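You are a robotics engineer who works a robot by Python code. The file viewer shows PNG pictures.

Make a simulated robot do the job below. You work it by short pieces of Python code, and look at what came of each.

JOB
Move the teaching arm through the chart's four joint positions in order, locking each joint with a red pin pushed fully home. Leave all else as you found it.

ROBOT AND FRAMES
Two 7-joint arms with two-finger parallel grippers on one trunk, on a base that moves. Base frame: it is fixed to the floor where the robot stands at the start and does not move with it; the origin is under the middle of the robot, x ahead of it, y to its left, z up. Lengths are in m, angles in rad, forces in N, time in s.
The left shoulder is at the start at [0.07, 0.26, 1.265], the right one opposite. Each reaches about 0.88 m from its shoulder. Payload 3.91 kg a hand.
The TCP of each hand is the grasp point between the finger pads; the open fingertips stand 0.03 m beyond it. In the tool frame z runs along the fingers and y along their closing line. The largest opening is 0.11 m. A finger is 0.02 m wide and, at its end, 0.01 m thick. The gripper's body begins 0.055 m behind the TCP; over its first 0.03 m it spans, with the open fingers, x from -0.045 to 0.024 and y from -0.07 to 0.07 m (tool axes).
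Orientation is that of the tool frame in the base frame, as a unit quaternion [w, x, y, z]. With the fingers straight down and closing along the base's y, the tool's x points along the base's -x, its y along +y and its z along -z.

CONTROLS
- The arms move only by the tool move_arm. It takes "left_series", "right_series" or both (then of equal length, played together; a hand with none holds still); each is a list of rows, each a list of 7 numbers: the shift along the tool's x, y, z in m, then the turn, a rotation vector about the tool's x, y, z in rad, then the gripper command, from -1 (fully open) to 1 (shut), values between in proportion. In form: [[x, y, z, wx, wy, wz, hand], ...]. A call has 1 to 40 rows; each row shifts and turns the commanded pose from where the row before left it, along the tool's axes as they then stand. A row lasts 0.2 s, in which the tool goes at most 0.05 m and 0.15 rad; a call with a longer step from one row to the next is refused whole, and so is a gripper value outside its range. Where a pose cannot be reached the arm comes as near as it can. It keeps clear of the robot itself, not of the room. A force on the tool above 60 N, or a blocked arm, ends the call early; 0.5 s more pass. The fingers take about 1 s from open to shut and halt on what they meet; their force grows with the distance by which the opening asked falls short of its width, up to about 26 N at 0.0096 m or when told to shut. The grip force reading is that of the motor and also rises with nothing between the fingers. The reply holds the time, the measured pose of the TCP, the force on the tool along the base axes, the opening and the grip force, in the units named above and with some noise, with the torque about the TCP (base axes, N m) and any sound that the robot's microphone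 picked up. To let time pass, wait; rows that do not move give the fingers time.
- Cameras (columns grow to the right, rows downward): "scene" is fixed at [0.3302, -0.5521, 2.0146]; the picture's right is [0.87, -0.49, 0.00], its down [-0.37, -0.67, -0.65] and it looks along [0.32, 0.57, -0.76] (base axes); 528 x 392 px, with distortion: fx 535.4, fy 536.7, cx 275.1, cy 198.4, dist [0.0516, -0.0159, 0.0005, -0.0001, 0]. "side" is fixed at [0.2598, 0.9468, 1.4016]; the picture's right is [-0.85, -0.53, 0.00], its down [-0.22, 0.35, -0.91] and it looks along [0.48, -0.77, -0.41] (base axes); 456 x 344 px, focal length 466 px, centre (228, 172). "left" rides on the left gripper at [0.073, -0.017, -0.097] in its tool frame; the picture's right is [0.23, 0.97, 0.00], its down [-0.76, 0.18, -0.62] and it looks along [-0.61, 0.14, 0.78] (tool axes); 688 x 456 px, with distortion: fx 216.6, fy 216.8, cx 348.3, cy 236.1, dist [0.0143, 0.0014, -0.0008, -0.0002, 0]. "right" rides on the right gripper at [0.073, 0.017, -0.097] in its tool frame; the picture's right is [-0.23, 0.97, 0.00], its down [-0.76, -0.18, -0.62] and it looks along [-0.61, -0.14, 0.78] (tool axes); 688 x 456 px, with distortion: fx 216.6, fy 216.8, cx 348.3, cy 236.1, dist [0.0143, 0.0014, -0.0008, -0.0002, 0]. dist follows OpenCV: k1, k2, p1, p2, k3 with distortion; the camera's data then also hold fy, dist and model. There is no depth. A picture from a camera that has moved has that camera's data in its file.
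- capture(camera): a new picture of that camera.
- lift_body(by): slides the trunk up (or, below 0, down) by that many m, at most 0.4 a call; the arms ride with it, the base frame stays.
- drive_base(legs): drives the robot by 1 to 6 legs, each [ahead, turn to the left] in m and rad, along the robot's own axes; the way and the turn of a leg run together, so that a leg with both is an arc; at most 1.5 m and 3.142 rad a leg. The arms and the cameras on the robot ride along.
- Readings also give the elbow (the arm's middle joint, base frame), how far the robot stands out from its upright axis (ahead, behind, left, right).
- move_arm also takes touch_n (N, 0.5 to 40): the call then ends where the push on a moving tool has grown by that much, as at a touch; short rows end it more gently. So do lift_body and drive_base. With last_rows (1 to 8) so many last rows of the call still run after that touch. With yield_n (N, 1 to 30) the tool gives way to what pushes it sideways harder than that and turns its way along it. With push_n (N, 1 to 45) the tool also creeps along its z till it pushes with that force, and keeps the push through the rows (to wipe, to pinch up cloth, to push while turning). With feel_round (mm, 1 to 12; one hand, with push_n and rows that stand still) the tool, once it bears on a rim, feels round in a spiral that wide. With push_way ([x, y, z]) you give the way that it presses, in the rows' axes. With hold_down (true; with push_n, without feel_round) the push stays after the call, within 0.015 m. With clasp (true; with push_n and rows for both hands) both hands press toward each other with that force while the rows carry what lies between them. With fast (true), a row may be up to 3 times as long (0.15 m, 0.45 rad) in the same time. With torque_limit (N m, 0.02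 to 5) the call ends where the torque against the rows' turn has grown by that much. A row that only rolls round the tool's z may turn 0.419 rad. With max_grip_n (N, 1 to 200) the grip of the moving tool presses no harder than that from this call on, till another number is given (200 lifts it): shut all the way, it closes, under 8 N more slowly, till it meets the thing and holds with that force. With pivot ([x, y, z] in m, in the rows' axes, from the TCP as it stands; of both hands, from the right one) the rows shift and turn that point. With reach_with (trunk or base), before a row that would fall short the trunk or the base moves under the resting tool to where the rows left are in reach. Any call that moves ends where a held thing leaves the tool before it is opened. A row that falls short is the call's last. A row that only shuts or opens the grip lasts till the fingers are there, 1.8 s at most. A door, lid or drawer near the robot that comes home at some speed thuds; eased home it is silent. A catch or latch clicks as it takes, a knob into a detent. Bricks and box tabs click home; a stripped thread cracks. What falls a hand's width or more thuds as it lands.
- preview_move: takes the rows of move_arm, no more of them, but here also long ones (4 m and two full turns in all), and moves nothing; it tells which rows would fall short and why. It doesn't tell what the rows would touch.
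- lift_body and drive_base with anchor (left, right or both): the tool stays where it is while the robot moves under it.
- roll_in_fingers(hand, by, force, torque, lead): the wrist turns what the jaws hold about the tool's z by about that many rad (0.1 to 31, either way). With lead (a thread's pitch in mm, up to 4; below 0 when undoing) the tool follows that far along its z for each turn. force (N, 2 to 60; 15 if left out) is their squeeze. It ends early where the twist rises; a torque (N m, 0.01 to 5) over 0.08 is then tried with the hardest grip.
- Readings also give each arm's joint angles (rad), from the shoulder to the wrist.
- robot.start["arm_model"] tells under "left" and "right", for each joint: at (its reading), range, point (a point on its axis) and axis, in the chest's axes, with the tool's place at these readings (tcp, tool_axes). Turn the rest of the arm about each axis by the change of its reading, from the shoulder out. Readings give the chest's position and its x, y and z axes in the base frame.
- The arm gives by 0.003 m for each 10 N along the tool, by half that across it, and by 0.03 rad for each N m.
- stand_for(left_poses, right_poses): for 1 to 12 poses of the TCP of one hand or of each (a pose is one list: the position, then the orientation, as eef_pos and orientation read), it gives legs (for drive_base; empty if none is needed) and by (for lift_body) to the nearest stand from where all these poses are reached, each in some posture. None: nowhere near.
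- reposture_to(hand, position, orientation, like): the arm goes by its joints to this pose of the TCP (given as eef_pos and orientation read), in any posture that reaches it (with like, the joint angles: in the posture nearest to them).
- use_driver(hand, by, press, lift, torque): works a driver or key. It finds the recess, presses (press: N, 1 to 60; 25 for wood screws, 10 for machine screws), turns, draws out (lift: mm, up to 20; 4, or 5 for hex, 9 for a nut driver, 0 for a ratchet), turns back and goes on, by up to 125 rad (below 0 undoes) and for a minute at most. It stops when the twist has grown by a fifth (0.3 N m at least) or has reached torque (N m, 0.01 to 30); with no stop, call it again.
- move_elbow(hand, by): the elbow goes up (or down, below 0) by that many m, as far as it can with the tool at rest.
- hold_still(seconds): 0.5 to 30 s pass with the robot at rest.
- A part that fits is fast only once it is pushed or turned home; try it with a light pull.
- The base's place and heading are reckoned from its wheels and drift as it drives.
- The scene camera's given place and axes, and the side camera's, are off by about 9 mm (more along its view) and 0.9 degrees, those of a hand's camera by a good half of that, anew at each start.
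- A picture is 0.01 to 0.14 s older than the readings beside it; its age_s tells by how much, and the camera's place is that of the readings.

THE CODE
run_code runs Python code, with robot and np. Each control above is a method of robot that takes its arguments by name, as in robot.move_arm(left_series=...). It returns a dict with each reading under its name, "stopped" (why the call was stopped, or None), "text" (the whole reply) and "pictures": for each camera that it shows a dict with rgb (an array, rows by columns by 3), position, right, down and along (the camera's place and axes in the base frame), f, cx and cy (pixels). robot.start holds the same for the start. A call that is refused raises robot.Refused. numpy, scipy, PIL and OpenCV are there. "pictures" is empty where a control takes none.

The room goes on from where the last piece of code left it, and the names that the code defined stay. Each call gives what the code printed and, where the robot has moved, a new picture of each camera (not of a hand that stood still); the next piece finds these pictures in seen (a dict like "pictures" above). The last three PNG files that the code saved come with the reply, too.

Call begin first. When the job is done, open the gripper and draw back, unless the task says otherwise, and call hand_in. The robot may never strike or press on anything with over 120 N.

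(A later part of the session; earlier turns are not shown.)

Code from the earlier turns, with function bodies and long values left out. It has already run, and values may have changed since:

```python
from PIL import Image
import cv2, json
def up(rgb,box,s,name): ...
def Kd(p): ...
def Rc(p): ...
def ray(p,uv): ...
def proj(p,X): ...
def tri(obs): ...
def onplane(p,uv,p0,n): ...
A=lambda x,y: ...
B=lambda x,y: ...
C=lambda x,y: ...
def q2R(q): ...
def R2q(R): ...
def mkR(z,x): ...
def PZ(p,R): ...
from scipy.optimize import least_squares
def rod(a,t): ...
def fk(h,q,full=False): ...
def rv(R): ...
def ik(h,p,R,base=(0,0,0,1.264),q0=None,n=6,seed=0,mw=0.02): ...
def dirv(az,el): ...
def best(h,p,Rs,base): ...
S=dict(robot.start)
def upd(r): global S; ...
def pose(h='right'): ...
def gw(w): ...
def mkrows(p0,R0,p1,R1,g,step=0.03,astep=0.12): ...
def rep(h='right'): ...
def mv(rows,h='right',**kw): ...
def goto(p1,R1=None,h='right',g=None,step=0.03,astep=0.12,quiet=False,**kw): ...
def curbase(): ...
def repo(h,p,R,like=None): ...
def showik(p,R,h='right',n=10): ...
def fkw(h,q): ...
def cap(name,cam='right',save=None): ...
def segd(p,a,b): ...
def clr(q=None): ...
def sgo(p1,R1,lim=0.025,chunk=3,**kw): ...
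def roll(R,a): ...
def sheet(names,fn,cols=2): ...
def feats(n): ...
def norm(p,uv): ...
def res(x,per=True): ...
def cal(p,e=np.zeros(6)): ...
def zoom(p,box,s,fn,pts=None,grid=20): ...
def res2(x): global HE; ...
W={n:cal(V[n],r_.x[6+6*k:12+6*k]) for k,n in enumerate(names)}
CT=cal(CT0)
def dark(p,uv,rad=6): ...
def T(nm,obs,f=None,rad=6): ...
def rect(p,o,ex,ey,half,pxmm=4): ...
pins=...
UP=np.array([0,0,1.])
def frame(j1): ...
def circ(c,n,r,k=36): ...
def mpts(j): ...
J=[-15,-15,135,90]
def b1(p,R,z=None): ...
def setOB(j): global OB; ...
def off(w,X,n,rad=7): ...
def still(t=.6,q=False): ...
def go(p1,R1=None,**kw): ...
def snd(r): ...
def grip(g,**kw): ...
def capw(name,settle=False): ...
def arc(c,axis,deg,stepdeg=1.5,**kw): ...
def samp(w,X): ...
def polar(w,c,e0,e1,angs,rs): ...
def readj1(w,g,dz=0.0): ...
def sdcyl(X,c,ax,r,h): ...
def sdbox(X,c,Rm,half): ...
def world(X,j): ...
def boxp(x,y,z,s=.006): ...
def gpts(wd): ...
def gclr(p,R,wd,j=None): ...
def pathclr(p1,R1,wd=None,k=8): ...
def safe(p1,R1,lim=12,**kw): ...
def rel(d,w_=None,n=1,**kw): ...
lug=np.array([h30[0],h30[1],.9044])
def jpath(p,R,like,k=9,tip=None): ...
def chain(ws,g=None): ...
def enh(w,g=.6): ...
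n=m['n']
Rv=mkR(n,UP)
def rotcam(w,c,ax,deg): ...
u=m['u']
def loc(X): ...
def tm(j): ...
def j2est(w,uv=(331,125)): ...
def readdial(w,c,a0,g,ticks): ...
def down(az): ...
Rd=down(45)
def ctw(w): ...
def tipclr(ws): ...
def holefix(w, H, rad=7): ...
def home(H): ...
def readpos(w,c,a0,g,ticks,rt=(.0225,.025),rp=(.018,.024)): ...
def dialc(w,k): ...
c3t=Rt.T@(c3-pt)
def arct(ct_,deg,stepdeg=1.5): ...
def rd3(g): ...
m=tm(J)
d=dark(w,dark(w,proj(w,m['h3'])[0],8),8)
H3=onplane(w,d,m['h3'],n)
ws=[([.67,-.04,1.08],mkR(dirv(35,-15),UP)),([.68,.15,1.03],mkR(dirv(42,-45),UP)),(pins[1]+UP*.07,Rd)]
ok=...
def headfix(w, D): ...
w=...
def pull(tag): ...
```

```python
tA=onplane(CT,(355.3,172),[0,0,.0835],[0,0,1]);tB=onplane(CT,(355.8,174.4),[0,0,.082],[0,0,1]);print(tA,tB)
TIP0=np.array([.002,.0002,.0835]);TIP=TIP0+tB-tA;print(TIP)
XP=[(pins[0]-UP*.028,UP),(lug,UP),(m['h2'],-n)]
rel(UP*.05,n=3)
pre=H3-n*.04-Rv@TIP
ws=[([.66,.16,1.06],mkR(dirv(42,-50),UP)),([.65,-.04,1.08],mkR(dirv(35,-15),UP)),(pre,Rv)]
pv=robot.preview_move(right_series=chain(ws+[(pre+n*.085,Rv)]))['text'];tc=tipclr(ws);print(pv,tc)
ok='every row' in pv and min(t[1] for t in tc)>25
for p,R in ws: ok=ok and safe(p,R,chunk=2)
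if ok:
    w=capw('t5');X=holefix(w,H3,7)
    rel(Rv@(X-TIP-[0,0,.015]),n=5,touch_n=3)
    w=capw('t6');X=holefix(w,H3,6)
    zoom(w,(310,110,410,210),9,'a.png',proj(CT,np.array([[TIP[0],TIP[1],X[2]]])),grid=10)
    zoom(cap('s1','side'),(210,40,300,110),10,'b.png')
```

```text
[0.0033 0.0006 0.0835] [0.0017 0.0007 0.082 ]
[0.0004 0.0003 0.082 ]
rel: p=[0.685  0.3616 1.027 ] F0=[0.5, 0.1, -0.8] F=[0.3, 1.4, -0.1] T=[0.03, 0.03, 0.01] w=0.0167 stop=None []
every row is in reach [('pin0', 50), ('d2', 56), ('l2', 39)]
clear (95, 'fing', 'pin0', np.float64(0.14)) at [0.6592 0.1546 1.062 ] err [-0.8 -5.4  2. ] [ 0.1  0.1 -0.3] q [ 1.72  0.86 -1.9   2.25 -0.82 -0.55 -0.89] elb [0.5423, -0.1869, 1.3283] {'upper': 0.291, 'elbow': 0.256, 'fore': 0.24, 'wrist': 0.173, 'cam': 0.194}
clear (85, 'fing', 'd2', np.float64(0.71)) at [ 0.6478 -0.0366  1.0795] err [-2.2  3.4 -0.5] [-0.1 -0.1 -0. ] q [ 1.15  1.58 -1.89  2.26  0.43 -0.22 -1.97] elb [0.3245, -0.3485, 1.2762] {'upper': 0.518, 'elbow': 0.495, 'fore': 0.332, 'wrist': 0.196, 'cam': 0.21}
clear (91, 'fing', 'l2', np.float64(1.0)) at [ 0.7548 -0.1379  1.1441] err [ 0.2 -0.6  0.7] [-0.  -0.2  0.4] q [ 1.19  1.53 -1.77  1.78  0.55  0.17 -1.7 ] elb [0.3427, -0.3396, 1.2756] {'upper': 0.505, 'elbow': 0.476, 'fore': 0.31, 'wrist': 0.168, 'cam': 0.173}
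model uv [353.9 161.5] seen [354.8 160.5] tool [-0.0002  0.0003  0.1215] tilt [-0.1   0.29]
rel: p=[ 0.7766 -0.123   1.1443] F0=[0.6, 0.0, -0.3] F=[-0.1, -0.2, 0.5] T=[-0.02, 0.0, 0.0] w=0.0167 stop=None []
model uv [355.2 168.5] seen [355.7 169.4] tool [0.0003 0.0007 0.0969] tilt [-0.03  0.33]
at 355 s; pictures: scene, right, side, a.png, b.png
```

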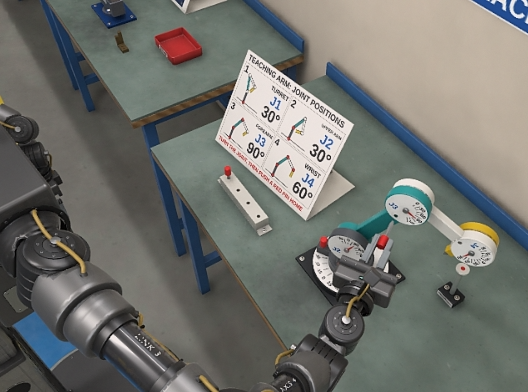

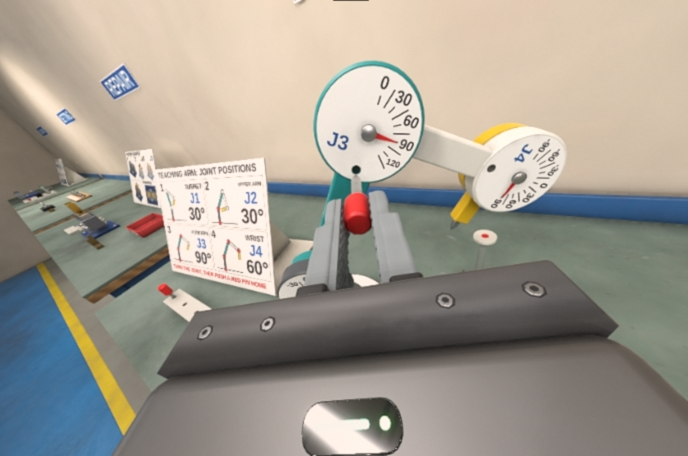

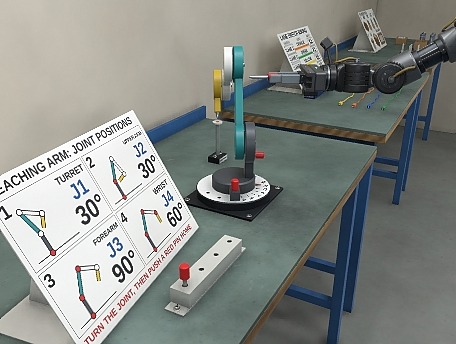

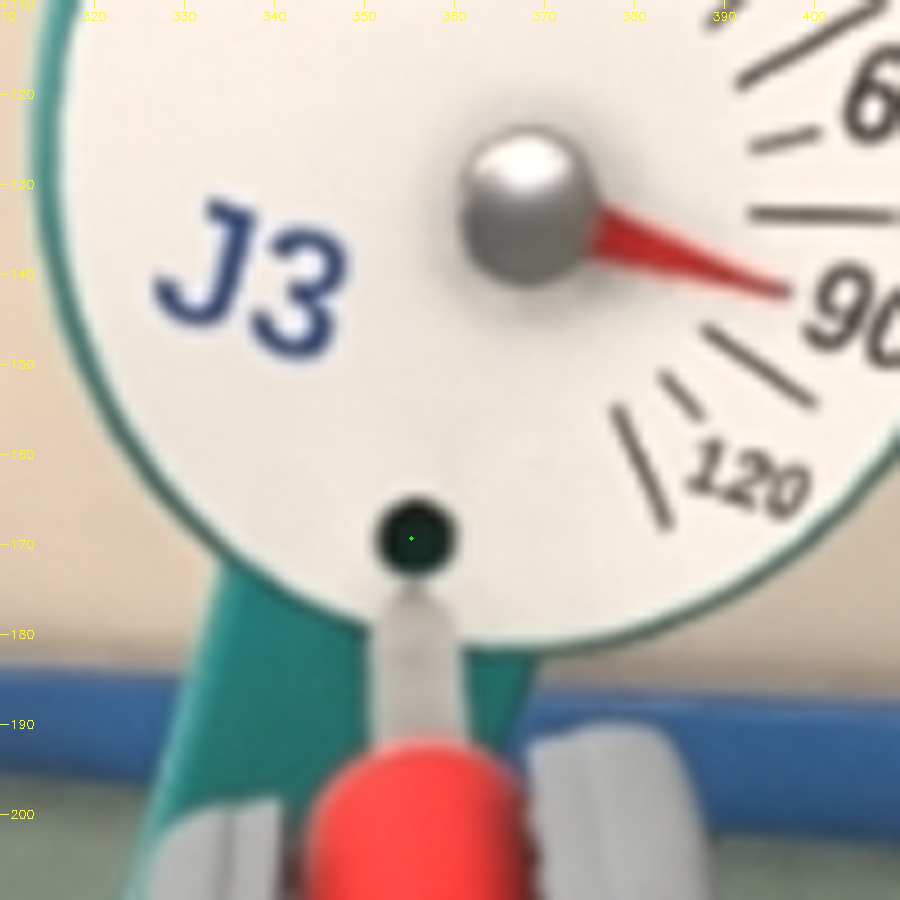

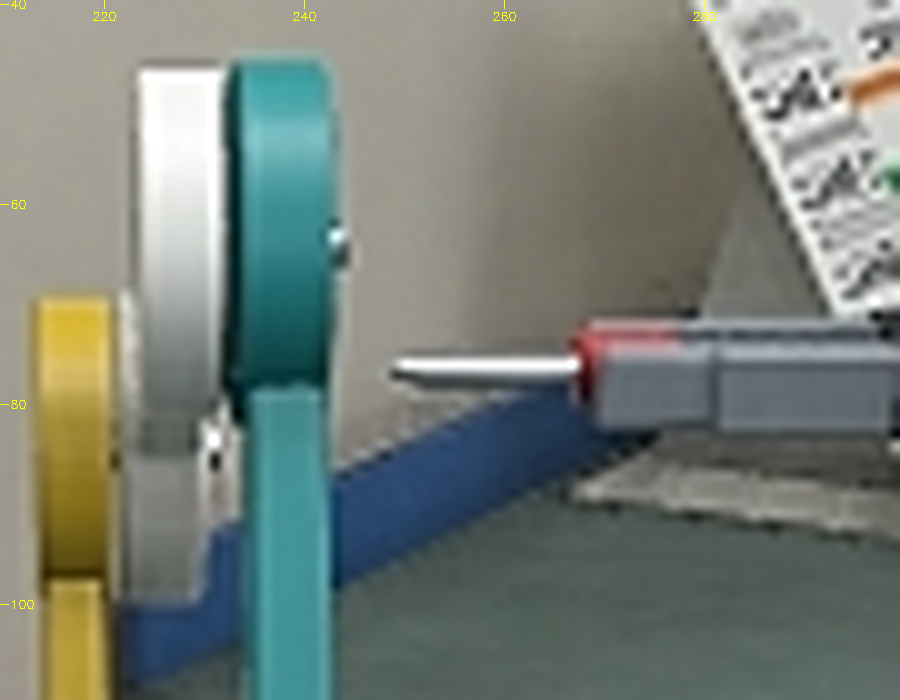

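```python
def feed(H,X):
    rel(Rv@[X[0]-TIP[0],X[1]-TIP[1],.008],n=3,touch_n=3)
    tot=.008
    for i in range(6):
        r=rel(n*.008,n=4,touch_n=6);tot+=.008
        if r['stopped']: break
    print(tot,(H-pose()[0])@n);return not r['stopped']
okf=feed(H3,X)
w=capw('t7');zoom(cap('s1','side'),(210,40,300,110),10,'b.png')
```

```text
rel: p=[ 0.7832 -0.12    1.1438] F0=[0.6, -0.1, -0.2] F=[0.0, -0.1, 0.2] T=[0.01, 0.0, -0.04] w=0.0167 stop=None []
rel: p=[ 0.789  -0.1143  1.1434] F0=[0.5, -0.5, -0.6] F=[-0.3, -0.1, 0.0] T=[-0.01, -0.03, 0.0] w=0.0167 stop=None []
rel: p=[ 0.795  -0.1104  1.1433] F0=[-0.1, -0.7, -1.2] F=[-0.5, -0.8, -2.4] T=[-0.03, 0.1, 0.02] w=0.0167 stop=None []
rel: p=[ 0.8008 -0.106   1.1423] F0=[0.3, 0.2, -2.0] F=[-1.2, -0.4, -2.2] T=[-0.09, 0.11, 0.03] w=0.0167 stop=None []
rel: p=[ 0.8109 -0.1014  1.1447] F0=[-1.0, 0.2, -3.8] F=[-0.4, -0.7, -3.1] T=[-0.09, 0.12, -0.01] w=0.0167 stop=None []
rel: p=[ 0.8154 -0.098   1.1443] F0=[-1.2, -0.5, -2.7] F=[-0.9, -0.5, -3.6] T=[-0.06, 0.11, 0.02] w=0.0167 stop=None []
rel: p=[ 0.8227 -0.0943  1.1449] F0=[-0.5, 0.0, -3.2] F=[-0.2, 0.3, -2.6] T=[-0.07, 0.1, 0.01] w=0.0167 stop=None []
0.056 0.041503063981147115
at 367 s; pictures: scene, right, side, b.png
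```

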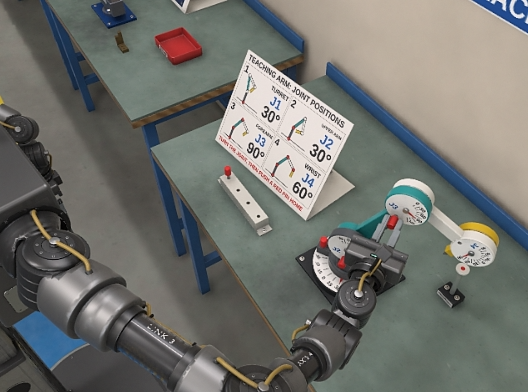

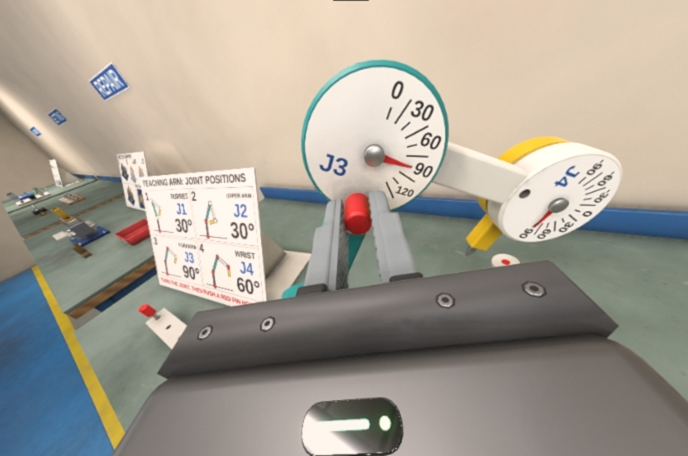

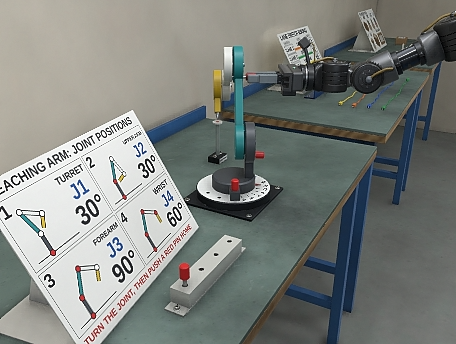

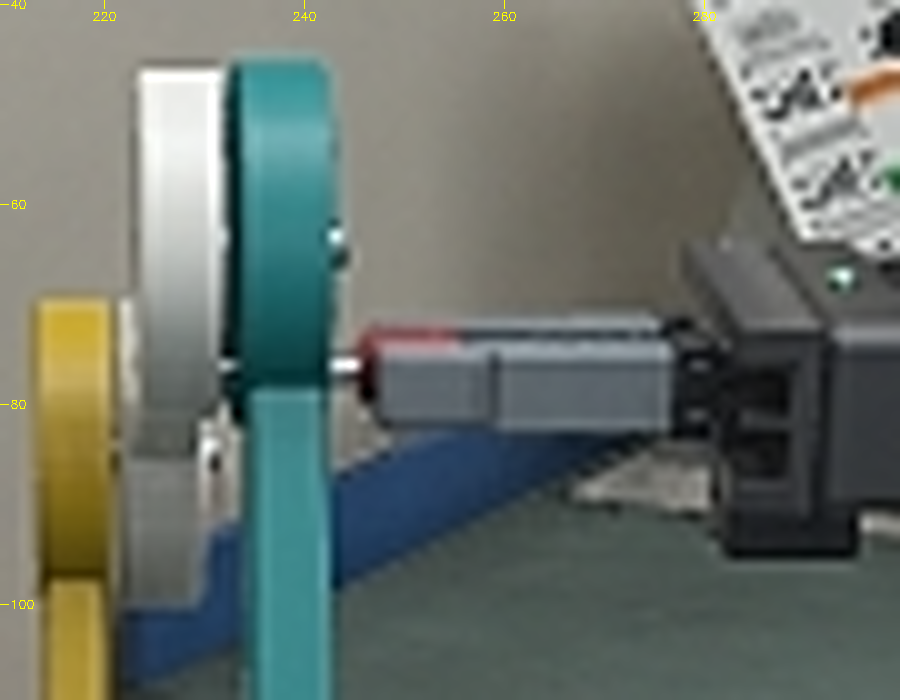

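```python
def home(H,fmax=6,travel=.012):
    r=rel(n*travel,n=int(travel*1000),touch_n=fmax);print('depth',((H-pose()[0])@n).round(4))
    for i in range(3):
        if -np.array(S['right_force'])@n>fmax-1: break
        rel(n*.0015,n=2)
    print('depth',((H-pose()[0])@n).round(4))
    F=-np.array(S['right_force'])@n
    rel(-n*max(0,(F-2))*.0003)
    grip(gw(.032))
    rel(-n*.03,n=7,touch_n=4)
    grip(1)
    rel(n*.018,n=16,touch_n=fmax);print('fingertip depth',((H-pose()[0])@n-.03).round(4))
    for i in range(2):
        if -np.array(S['right_force'])@n>fmax-1: break
        rel(n*.0015,n=2)
    print('fingertip depth',((H-pose()[0])@n-.03).round(4))
    rel(-n*.01,n=5);rel(-n*.03,n=3)
rel(-UP*.0008)
home(H3)
w=capw('t8');zoom(cap('s1','side'),(210,40,300,170),7,'b.png')
```

```text
rel: p=[ 0.8229 -0.0927  1.1434] F0=[-0.1, -1.0, -1.5] F=[-0.2, 0.2, 0.0] T=[-0.01, 0.0, -0.01] w=0.0167 stop=None []
rel: p=[ 0.8276 -0.0892  1.1431] F0=[-2.0, -0.7, -0.3] F=[-2.2, -1.5, 0.1] T=[0.01, -0.01, -0.04] w=0.0167 stop=stopped in row 12 (right hand): the force on the tool changed by as much as was asked; the commanded pose now lies on the row's line, as far along as the tool got []
depth 0.0346
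rel: p=[ 0.8277 -0.0893  1.1431] F0=[-2.5, -2.4, 0.0] F=[-5.1, -1.2, -0.3] T=[0.03, 0.0, 0.0] w=0.0167 stop=None []
rel: p=[ 0.8277 -0.0893  1.1431] F0=[-5.4, -2.7, -0.2] F=[-5.3, -3.6, 0.0] T=[0.02, 0.01, -0.02] w=0.0167 stop=None []
depth 0.0346
rel: p=[ 0.8277 -0.0894  1.1432] F0=[-3.6, -2.4, -1.0] F=[-4.5, -3.1, -1.8] T=[-0.04, -0.01, 0.0] w=0.0167 stop=None []
t=376.6 right p=[ 0.8277 -0.0895  1.1428] z=[0.83  0.557 0.001] x=[-0.002  0.002  1.   ] F=[-0.4, -0.6, 0.8] T=[0.0, -0.03, 0.01] w=0.0317 gf=0.0 stop=None
[]
rel: p=[ 0.804  -0.1046  1.1448] F0=[-0.4, 1.0, 0.3] F=[0.7, -1.1, 0.5] T=[0.0, 0.01, 0.01] w=0.0317 stop=None []
t=380.3 right p=[ 0.8043 -0.1044  1.1446] z=[0.832 0.555 0.003] x=[-0.005  0.001  1.   ] F=[-0.5, 0.3, 0.1] T=[-0.01, 0.01, -0.03] w=0.0 gf=20.5 stop=None
[]
rel: p=[ 0.81   -0.1007  1.1449] F0=[-1.6, -1.9, 0.2] F=[-1.1, -1.7, 0.0] T=[-0.01, -0.02, -0.01] w=0.0 stop=stopped in row 11 (right hand): the force on the tool changed by as much as was asked; the commanded pose now lies on the row's line, as far along as the tool got []
fingertip depth 0.0256
rel: p=[ 0.8101 -0.1006  1.1448] F0=[-1.7, -2.3, 1.1] F=[-3.1, -2.0, -0.2] T=[0.03, -0.07, 0.0] w=0.0 stop=None []
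rel: p=[ 0.8102 -0.1006  1.1449] F0=[-5.1, -5.0, 0.7] F=[-5.0, -4.9, 0.7] T=[-0.04, 0.0, -0.02] w=0.0 stop=None []
fingertip depth 0.0254
rel: p=[ 0.8057 -0.1036  1.1437] F0=[-0.7, -0.2, -0.4] F=[0.1, -1.2, -0.6] T=[0.0, 0.01, -0.03] w=0.0 stop=None []
rel: p=[ 0.7802 -0.1199  1.1435] F0=[-0.2, 0.1, -0.4] F=[0.1, -0.4, -0.7] T=[0.0, 0.01, 0.01] w=0.0 stop=None []
at 389 s; pictures: scene, right, side, b.png
```

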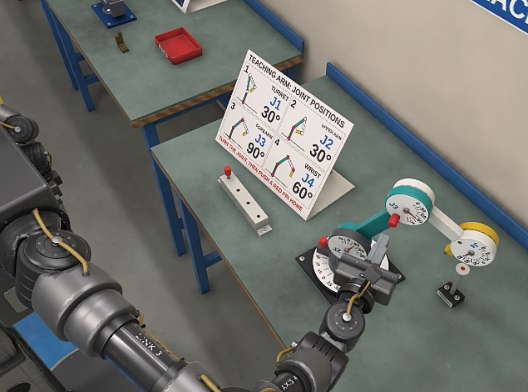

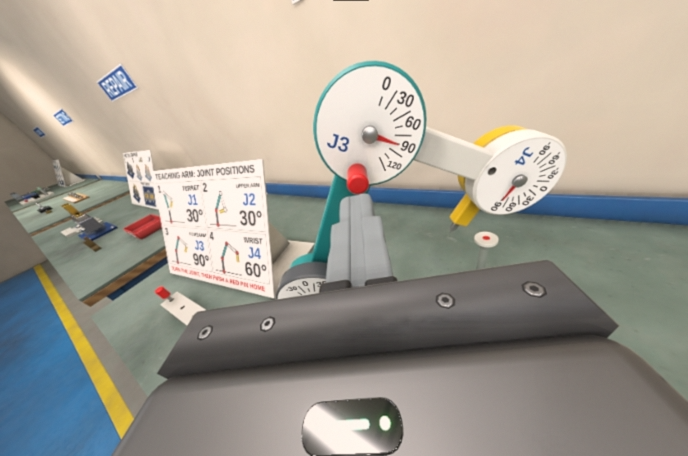

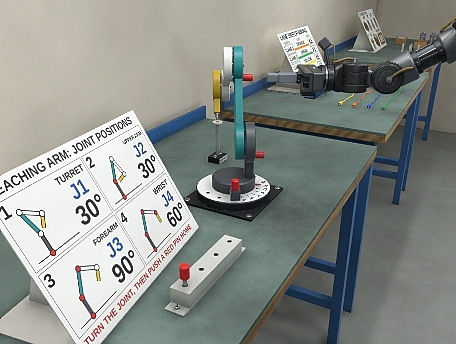

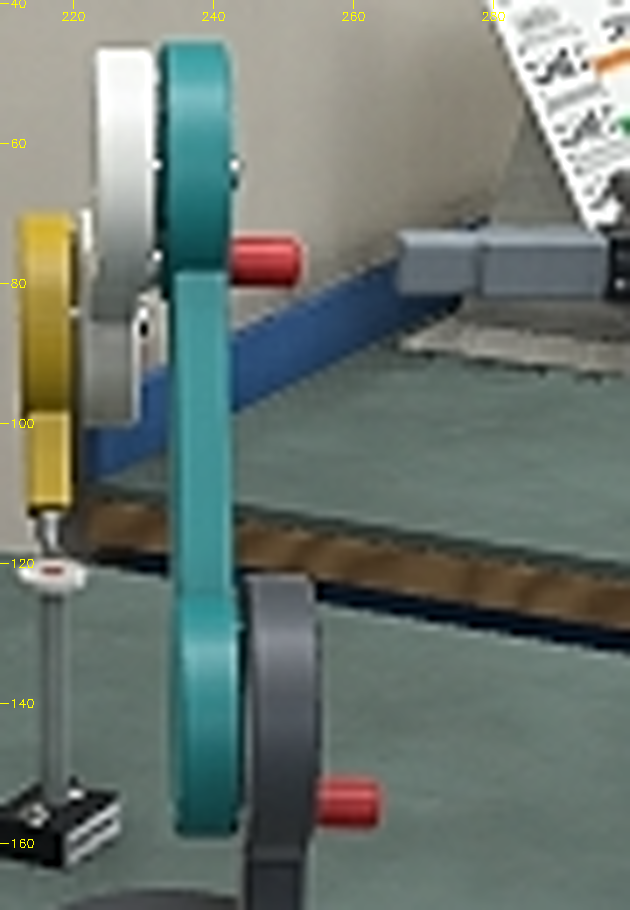

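```python
XP=[(pins[0]-UP*.028,UP),(lug,UP),(m['h2'],-n),(m['h3'],-n)]
cb=curbase()
def bb(p,R,b):
    s=ik('right',p,R,b,n=4,q0=np.array([1.,1.,-1.5,1.2,.5,.2,-2]));return (s[0][0],round(s[0][1][3],2)) if s else None
for adv in(0,.09,.12):
  for z in(1.297,1.2):
    b=(cb[0]+adv*np.cos(cb[2]),cb[1]+adv*np.sin(cb[2]),cb[2],z);o=[]
    for j4 in(90,60):
        mm=tm([30,30,90,j4]);o.append(bb(mm['c4']+mm['d4']*.064+n*.019,mkR(n,-mm['d4']),b))
    o.append(bb(mm['h4']-n*.035,Rv,b));o+= [bb(pins[0]+UP*h,Rd,b) for h in(.012,.1)];o.append(bb([.67,-.04,1.08],mkR(dirv(35,-15),UP),b));o.append(bb([.68,.15,1.03],mkR(dirv(42,-45),UP),b))
    print(adv,z,o)
for j4 in(90,60):
    jj=[30,30,90,j4];mm=tm(jj);print(gclr(mm['c4']+mm['d4']*.064+n*.019,mkR(n,-mm['d4']),.045,jj))
```

```text
0 1.297 [None, None, (0.8, np.float64(0.84)), (0.07, np.float64(0.71)), (0.11, np.float64(0.9)), (0.33, np.float64(2.19)), (0.35, np.float64(2.16))]
0 1.2 [(0.66, np.float64(0.69)), None, (0.98, np.float64(1.02)), (0.11, np.float64(0.91)), (0.1, np.float64(0.97)), (0.22, np.float64(2.3)), (0.27, np.float64(2.24))]
0.09 1.297 [(0.96, np.float64(0.99)), (0.61, np.float64(0.64)), (1.19, np.float64(1.26)), (0.23, np.float64(1.31)), (0.25, np.float64(1.43)), (0.14, np.float64(2.38)), (0.05, np.float64(2.46))]
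0.09 1.2 [(1.17, np.float64(1.21)), (0.98, np.float64(1.02)), (1.12, np.float64(1.39)), (0.25, np.float64(1.44)), (0.25, np.float64(1.47)), (0.01, np.float64(2.5)), None]
0.12 1.297 [(1.09, np.float64(1.13)), (0.85, np.float64(0.89)), (1.15, np.float64(1.36)), (0.25, np.float64(1.44)), (0.26, np.float64(1.56)), (0.09, np.float64(2.43)), None]
0.12 1.2 [(1.16, np.float64(1.32)), (1.12, np.float64(1.15)), (1.03, np.float64(1.48)), (0.26, np.float64(1.57)), (0.27, np.float64(1.6)), None, None]
{'fing': [('l4', 4), ('d4', 12)], 'body': [('d4', 36), ('l3', 41)], 'cam': [('l3', 55), ('d4', 56)]}
{'fing': [('l4', 4), ('d4', 12)], 'body': [('d4', 36), ('l3', 43)], 'cam': [('l3', 55), ('d4', 56)]}
at 389 s; pictures: none, as the robot has not moved
```

```python
rel(-n*.02,n=2)
ok=safe(m['c4']-n*.15-UP*.02,Rv)
r=upd(robot.drive_base(legs=[[0.09,0]],anchor='right'));still();print(curbase(),r['stopped'])
r=upd(robot.lift_body(by=-.06,anchor='right'));still();print(curbase(),r['stopped'],S['left_eef_pos'],S['right_elbow'])
grip(gw(.048))
Rg=mkR(n,-m['d4']);pg=m['c4']+m['d4']*.064+n*.019
ok=ok and safe(pg-n*.085,Rg)
w=capw('u1');zoom(w,(200,0,520,280),3,'c.png',proj(w,np.vstack([mpts(J)]+[[m['c4']+m['d4']*r+n*.029+Rg[:,1]*s for r in np.arange(.05,.09,.01) for s in(-.012,.012)]])))
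Image.fromarray(rect(w,m['c4'],u,UP,.06,8)).save('b.png')
```

```text
rel: p=[ 0.7641 -0.1317  1.1427] F0=[0.0, 0.0, 0.0] F=[0.3, 0.1, -0.2] T=[-0.01, -0.02, -0.01] w=0.0 stop=None []
clear (55, 'fing', 'pin3', np.float64(0.14)) at [ 0.8443 -0.274   1.0704] err [-0.5  0.3  2.4] [-0.1 -0.1  0.1] q [ 0.85  1.13 -1.48  0.68  0.84  0.74 -1.24] elb [0.4345, -0.2746, 1.1725] {'upper': 0.39, 'elbow': 0.355, 'fore': 0.317, 'wrist': 0.198, 'cam': 0.205}
t=396.9 right p=[ 0.844  -0.2747  1.0687] z=[0.834 0.551 0.001] x=[-0.002  0.001  1.   ] F=[0.3, 0.0, -0.3] T=[-0.03, -0.01, -0.03] w=0.0 gf=20.4 stop=None
(0.1929, 0.277, np.float64(0.2049263058945787), 1.2959) None
t=399.1 right p=[ 0.8437 -0.2749  1.0688] z=[0.833 0.554 0.002] x=[-0.003  0.001  1.   ] F=[0.8, 0.1, 0.2] T=[0.0, 0.0, 0.0] w=0.0 gf=20.3 stop=None
(0.1918, 0.2772, np.float64(0.20502420909880448), 1.2364) None [0.3026, 0.7294, 0.6906] [0.4294, -0.3233, 1.2016]
t=401.2 right p=[ 0.8437 -0.2746  1.0696] z=[0.833 0.554 0.001] x=[-0.002  0.001  1.   ] F=[0.8, -1.2, 0.5] T=[-0.04, 0.02, 0.07] w=0.0483 gf=0.1 stop=None
[]
clear (39, 'fing', 'd4', np.float64(1.0)) at [ 0.8963 -0.2016  1.0327] err [-0.6 -0.5  0.1] [-0.  -0.2  0.2] q [ 0.82  1.35 -1.43  1.25  0.64  0.48 -1.01] elb [0.47, -0.3017, 1.1626] {'upper': 0.366, 'elbow': 0.337, 'fore': 0.243, 'wrist': 0.121, 'cam': 0.114}
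at 404 s; pictures: scene, right, left, side, c.png, b.png
```

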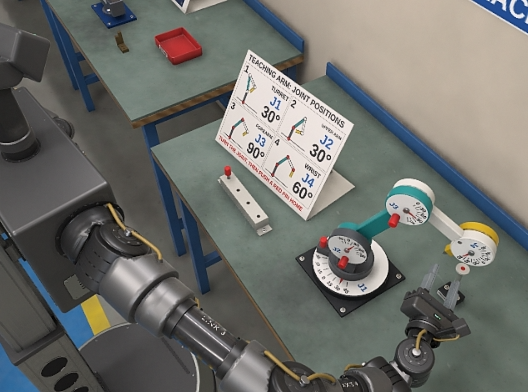

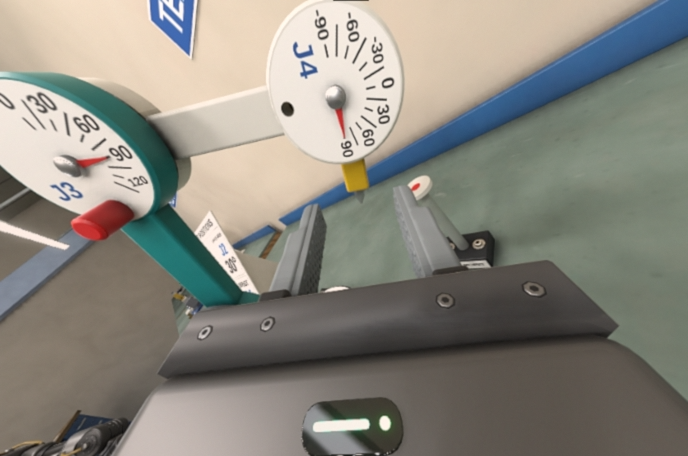

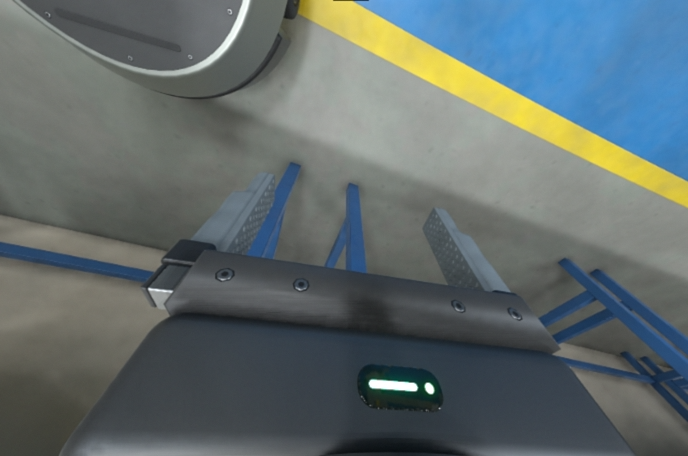

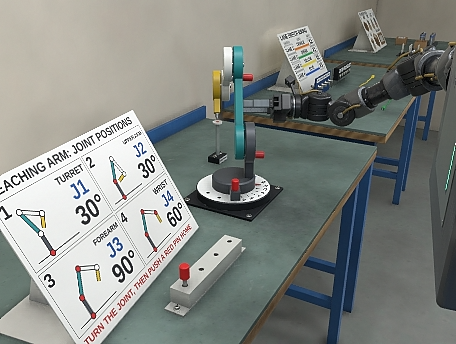

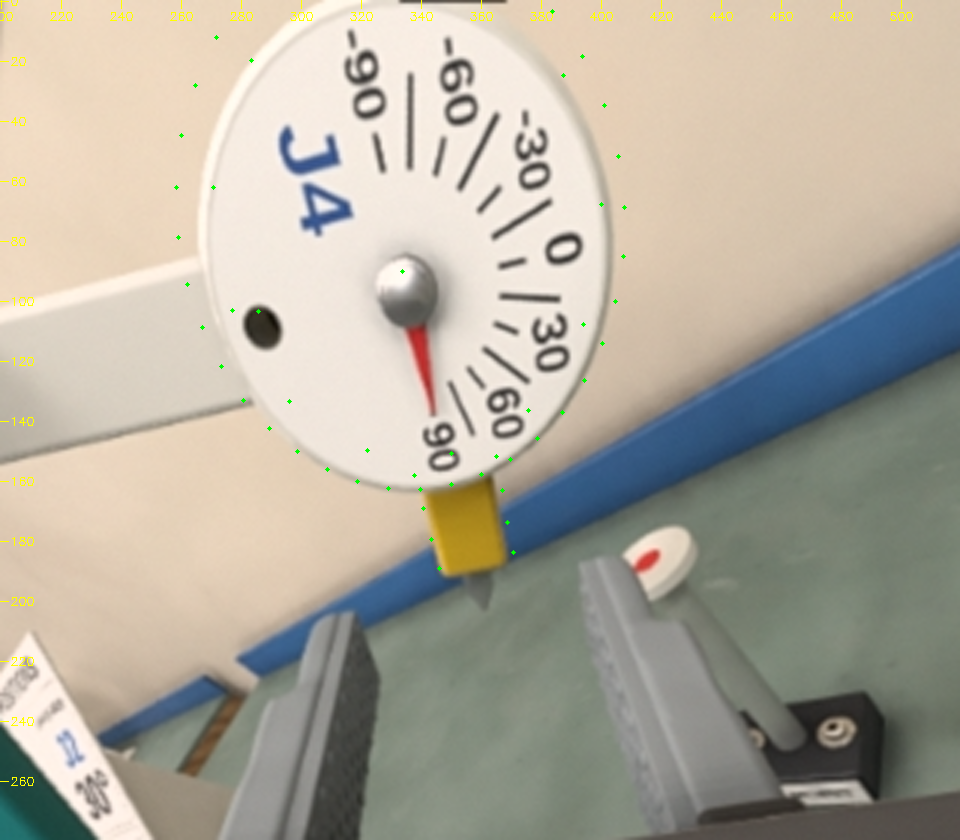

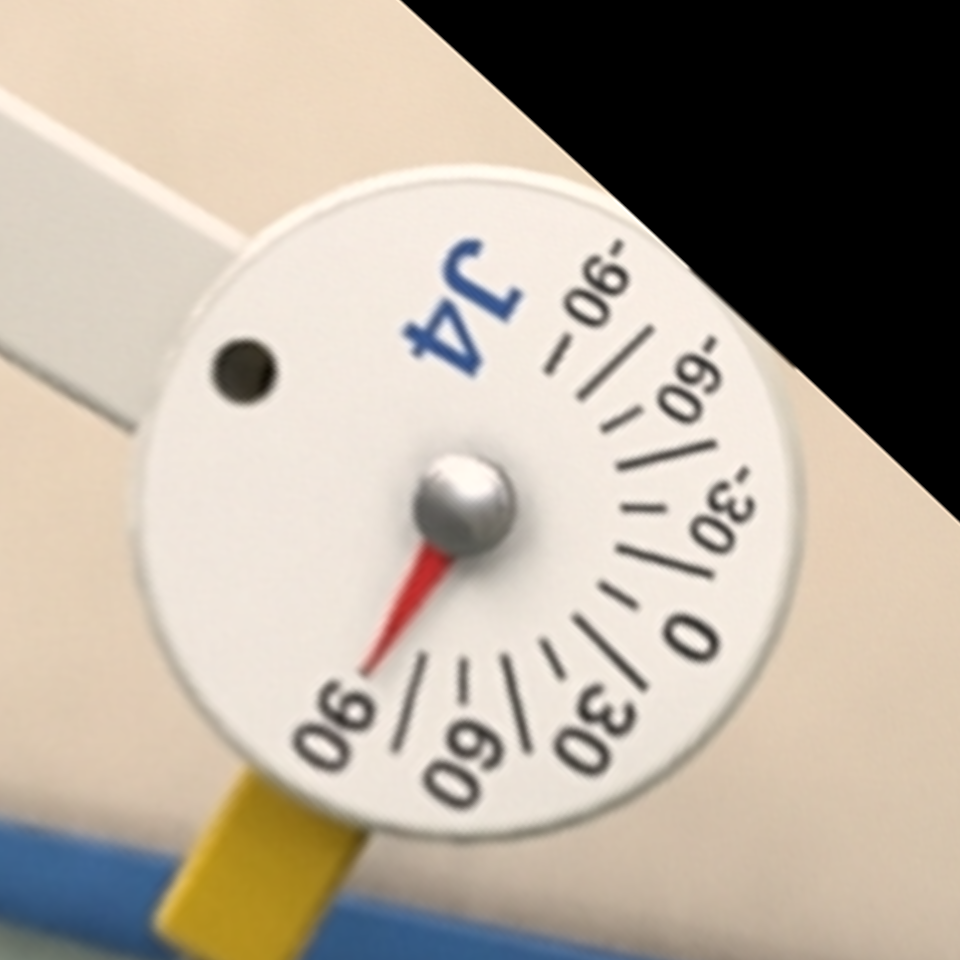

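```python
rel(-u*.002-UP*.0037)
rel(n*.085,n=12,touch_n=3)
w=capw('u2')
zoom(w,(220,0,460,280),3.5,'c.png',proj(CT,np.array([[x,s,.01] for x in np.arange(-.02,.03,.01) for s in(-.011,.011)])))
zoom(cap('s1','side'),(200,50,290,140),9,'b.png')
```

```text
rel: p=[ 0.8972 -0.1993  1.0273] F0=[0.1, -0.8, 0.0] F=[0.6, 0.0, 0.0] T=[0.01, -0.03, 0.0] w=0.0483 stop=None []
rel: p=[ 0.9675 -0.1524  1.0275] F0=[-0.1, -0.4, 0.2] F=[-0.3, 0.0, -0.2] T=[0.02, 0.01, 0.0] w=0.0483 stop=None []
at 409 s; pictures: scene, right, side, c.png, b.png
```

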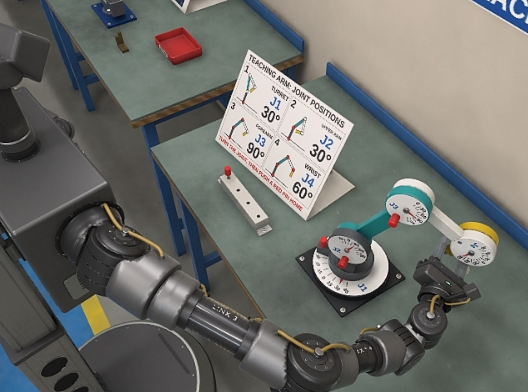

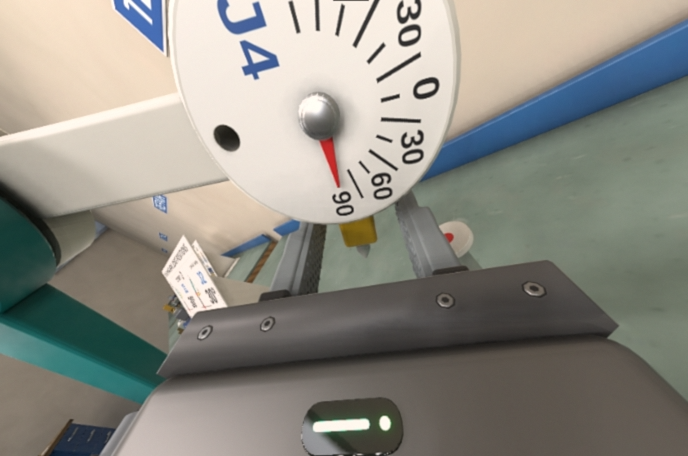

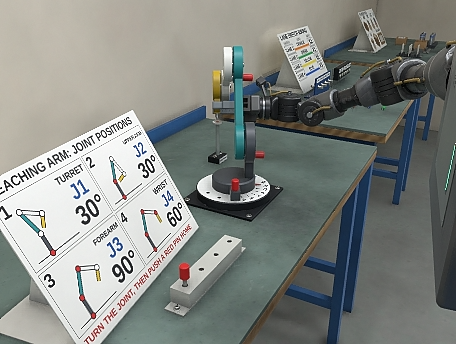

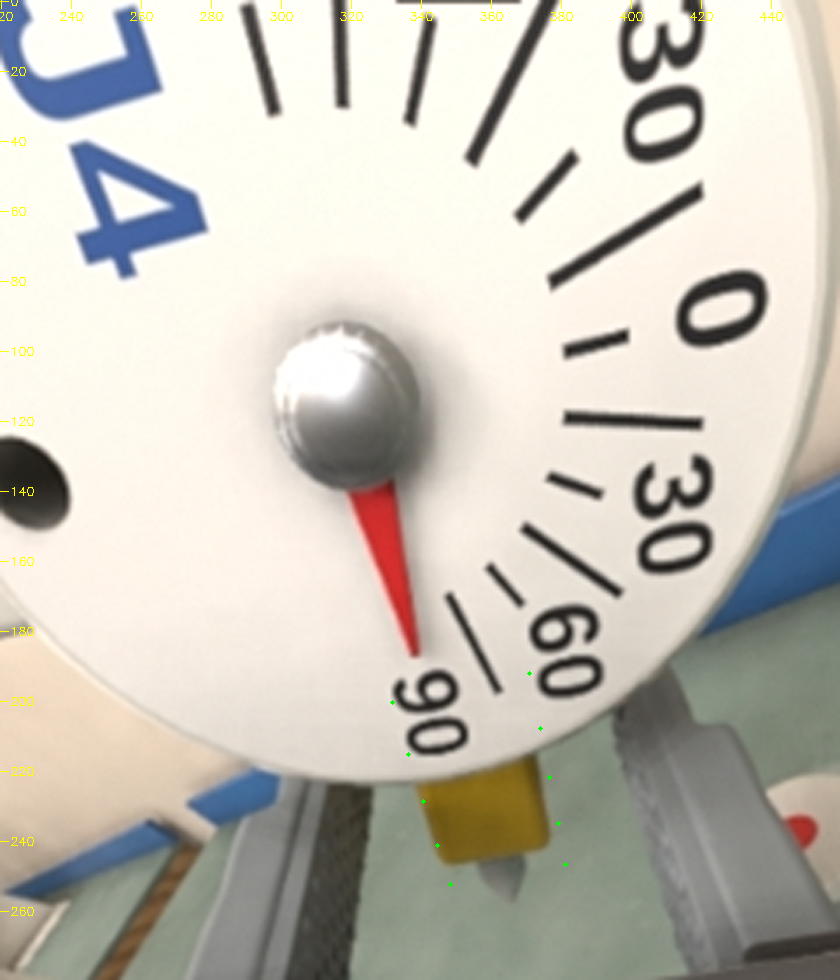

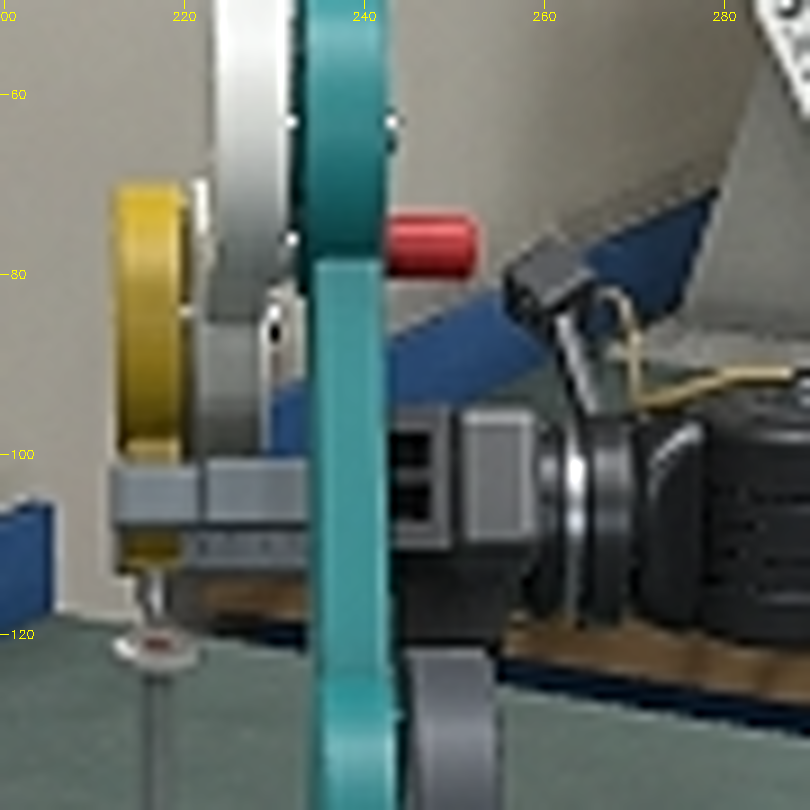

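```python
rel(-Rg[:,1]*.0008)
grip(gw(.028));grip(1)
w=capw('u3')
d=dark(w,(227,137),24);d=dark(w,d,24);H4=onplane(w,d,m['h4'],n);c4=m['c4']+H4-m['h4'];print(d,(H4-m['h4'])*1000)
TK4=range(-90,91,15)
print(readpos(w,c4,120,90,TK4,rt=(.021,.023),rp=(.016,.0225)))
Rt=Rc(w)@Rc(CT).T;pt=w['position']-Rt@CT['position'];c4t=Rt.T@(c4-pt);NT=Rt.T@n;print(c4t,NT)
Image.fromarray(rect(w,c4,u,UP,.05,8)).save('b.png')
def rd4(g):
    w=dict(W['u3']);w['rgb']=capw('u4')['rgb'];return readpos(w,c4,120+90-g,g,TK4,rt=(.021,.023),rp=(.016,.0225) if abs(g-60)<1.6 else (.013,.0175))
RREF=pose()[1];tot=0
for d in[3,6,9,9]:
    r=arct(c4t,-d);tot+=d;J[3]=90-tot;setOB(J)
    if r['stopped'] or np.linalg.norm(S['right_force'])>20: break
print(rd4(63.5));zoom(W['u4'],(220,60,460,240),4,'c.png')
```

```text
rel: p=[ 0.9679 -0.1516  1.0268] F0=[-0.1, 0.2, 0.2] F=[-0.1, 0.0, -0.1] T=[0.02, -0.01, -0.02] w=0.0483 stop=None []
t=411.4 right p=[ 0.9679 -0.1532  1.0293] z=[ 0.83   0.557 -0.001] x=[ 0.279 -0.415  0.866] F=[0.3, 0.6, 0.4] T=[0.04, -0.01, 0.03] w=0.0286 gf=0.2 stop=None
[]
t=412.5 right p=[ 0.968  -0.1534  1.029 ] z=[ 0.829  0.559 -0.001] x=[ 0.279 -0.413  0.867] F=[-0.1, -0.4, 0.4] T=[0.04, -0.06, 0.01] w=0.0215 gf=25.3 stop=None
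[]
(np.float64(228.653385497225), np.float64(137.24100445819306)) [-0.1644  0.2465 -3.1571]
(89.39, 91.03, [[60.0, 62.51], [75.0, 77.06]])
[ 0.0654  0.0006 -0.0193] [0.001  0.0041 1.    ]
ang=-2.67 p=[ 0.968 -0.155  1.027] F=[ 1.8 -0.8  0.6] T=[0.15 0.04 0.35] tau=0.07 w=0.0214 stop=None [] [ 0.95  1.16 -1.42  1.09  0.48  0.48 -1.12] 0.029
ang=-8.56 p=[ 0.9708 -0.159   1.0238] F=[ 1.3 -0.6  0.4] T=[ 0.08 -0.01  0.26] tau=-0.00 w=0.0213 stop=None [] [ 0.95  1.14 -1.43  1.04  0.5   0.51 -1.2 ] 0.029
ang=-17.61 p=[ 0.9774 -0.1672  1.0213] F=[ 0.5 -0.8  0.1] T=[ 0.17 -0.03 -0.07] tau=0.07 w=0.0213 stop=None [] [ 0.96  1.12 -1.46  0.96  0.52  0.55 -1.32] 0.028
ang=-26.97 p=[ 0.9827 -0.1757  1.0179] F=[ 0.9 -1.4  0.4] T=[0.09 0.01 0.05] tau=-0.03 w=0.0217 stop=None [] [ 0.98  1.09 -1.48  0.88  0.55  0.59 -1.44] 0.028
(62.84, 65.24, [[45.0, 48.21], [75.0, 76.86], [90.0, 91.13]])
at 419 s; pictures: scene, right, side, b.png, c.png
```

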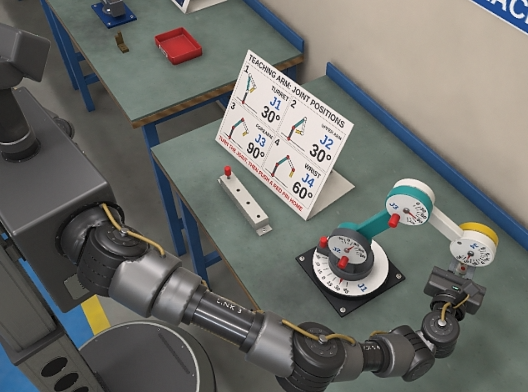

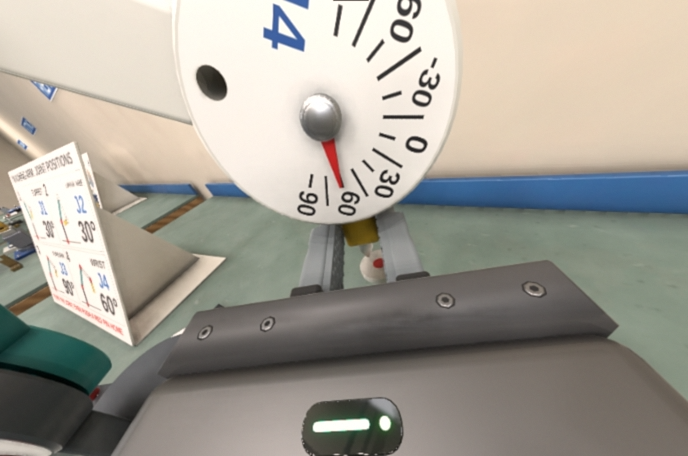

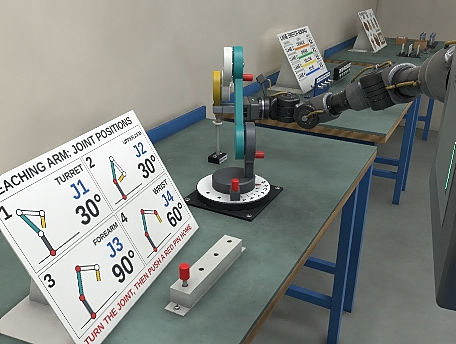

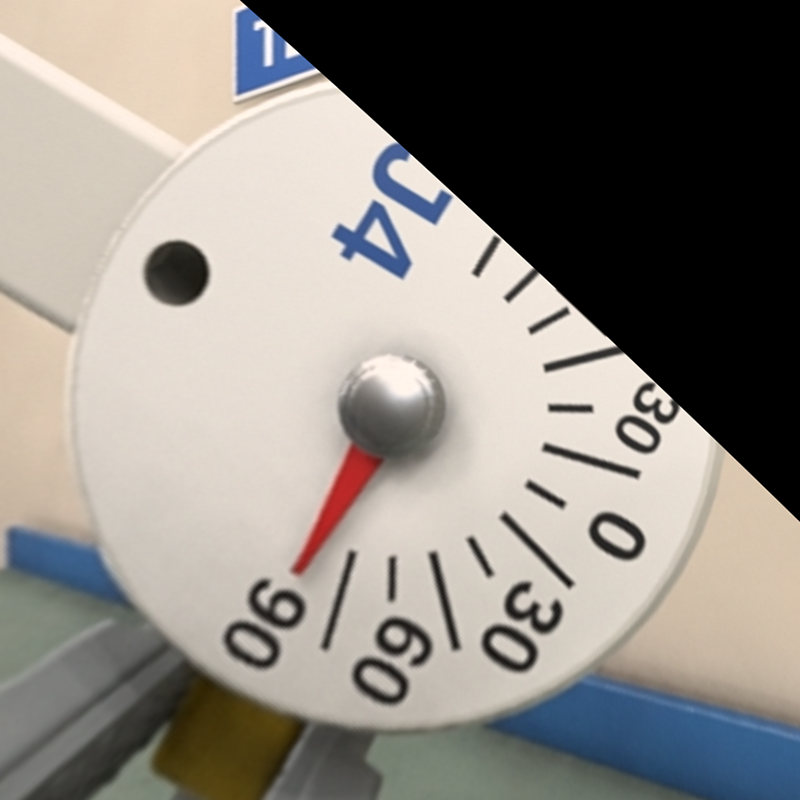

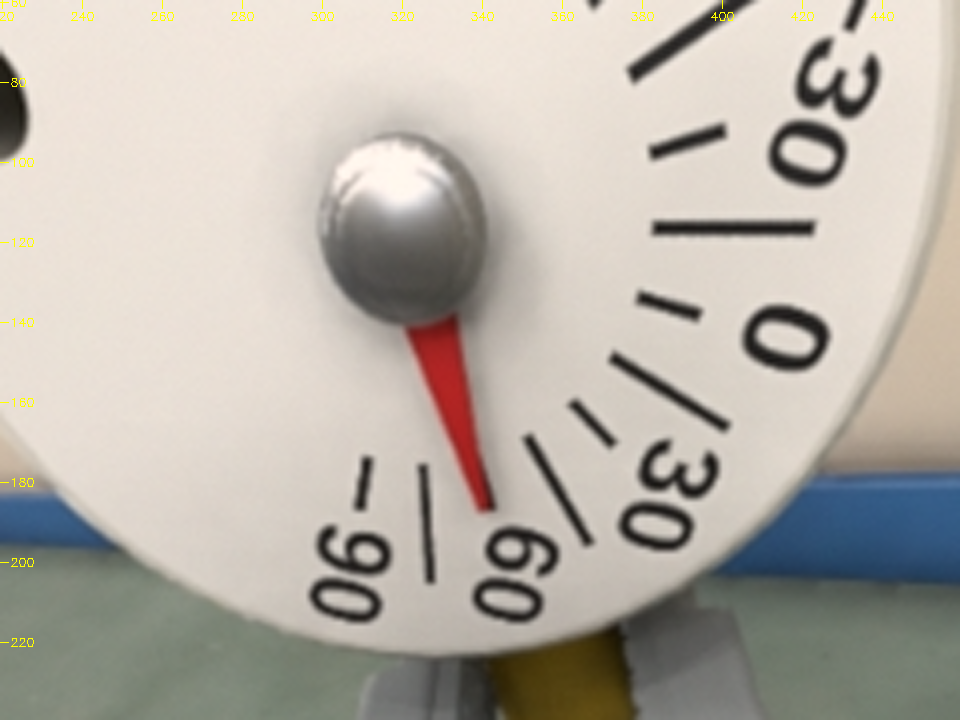

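```python
c4=c4-u*.001-UP*.001
b4=readpos(W['u3'],c4,120,90,TK4,rt=(.021,.023),rp=(.016,.0225));print(b4);bias=b4[0]-90
a=rd4(62);print(a)
for i in range(6):
    e=a[0]-60-bias
    if e<.2: break
    arct(c4t,-(e-.6 if e>1.2 else e*.9),1.0);a=rd4(60.5);print(a)
zoom(W['u4'],(220,60,460,240),4,'c.png')
```

```text
(89.31, 89.96, [[60.0, 59.95], [75.0, 75.31]])
(62.26, 62.33, [[30.0, 29.49], [45.0, 44.78], [75.0, 75.25], [90.0, 90.48]])
ang=-29.07 p=[ 0.984  -0.1776  1.018 ] F=[-0.2  1.4  0. ] T=[ 0.02 -0.02 -0.09] tau=0.09 w=0.0217 stop=None [] [ 0.99  1.08 -1.49  0.86  0.56  0.6  -1.46] 0.028
(59.92, 61.0, [[30.0, 30.61], [45.0, 45.86], [75.0, 76.25], [90.0, 91.36]])
ang=-29.69 p=[ 0.984  -0.1794  1.0203] F=[ 0.5  0.6 -0.1] T=[-0.06  0.16  0.21] tau=0.05 w=0.0217 stop=None [] [ 0.99  1.09 -1.49  0.86  0.56  0.6  -1.47] 0.028
(59.52, 60.7, [[30.0, 30.74], [45.0, 45.97], [75.0, 76.36], [90.0, 91.49]])
ang=-29.97 p=[ 0.9843 -0.1799  1.0204] F=[-0.3 -0.5  0. ] T=[-0.12  0.17  0.02] tau=-0.02 w=0.0217 stop=None [] [ 0.99  1.08 -1.49  0.85  0.56  0.6  -1.48] 0.028
(59.19, 60.86, [[30.0, 31.19], [45.0, 46.47], [75.0, 76.85], [90.0, 92.02]])
at 423 s; pictures: scene, right, side, c.png
```

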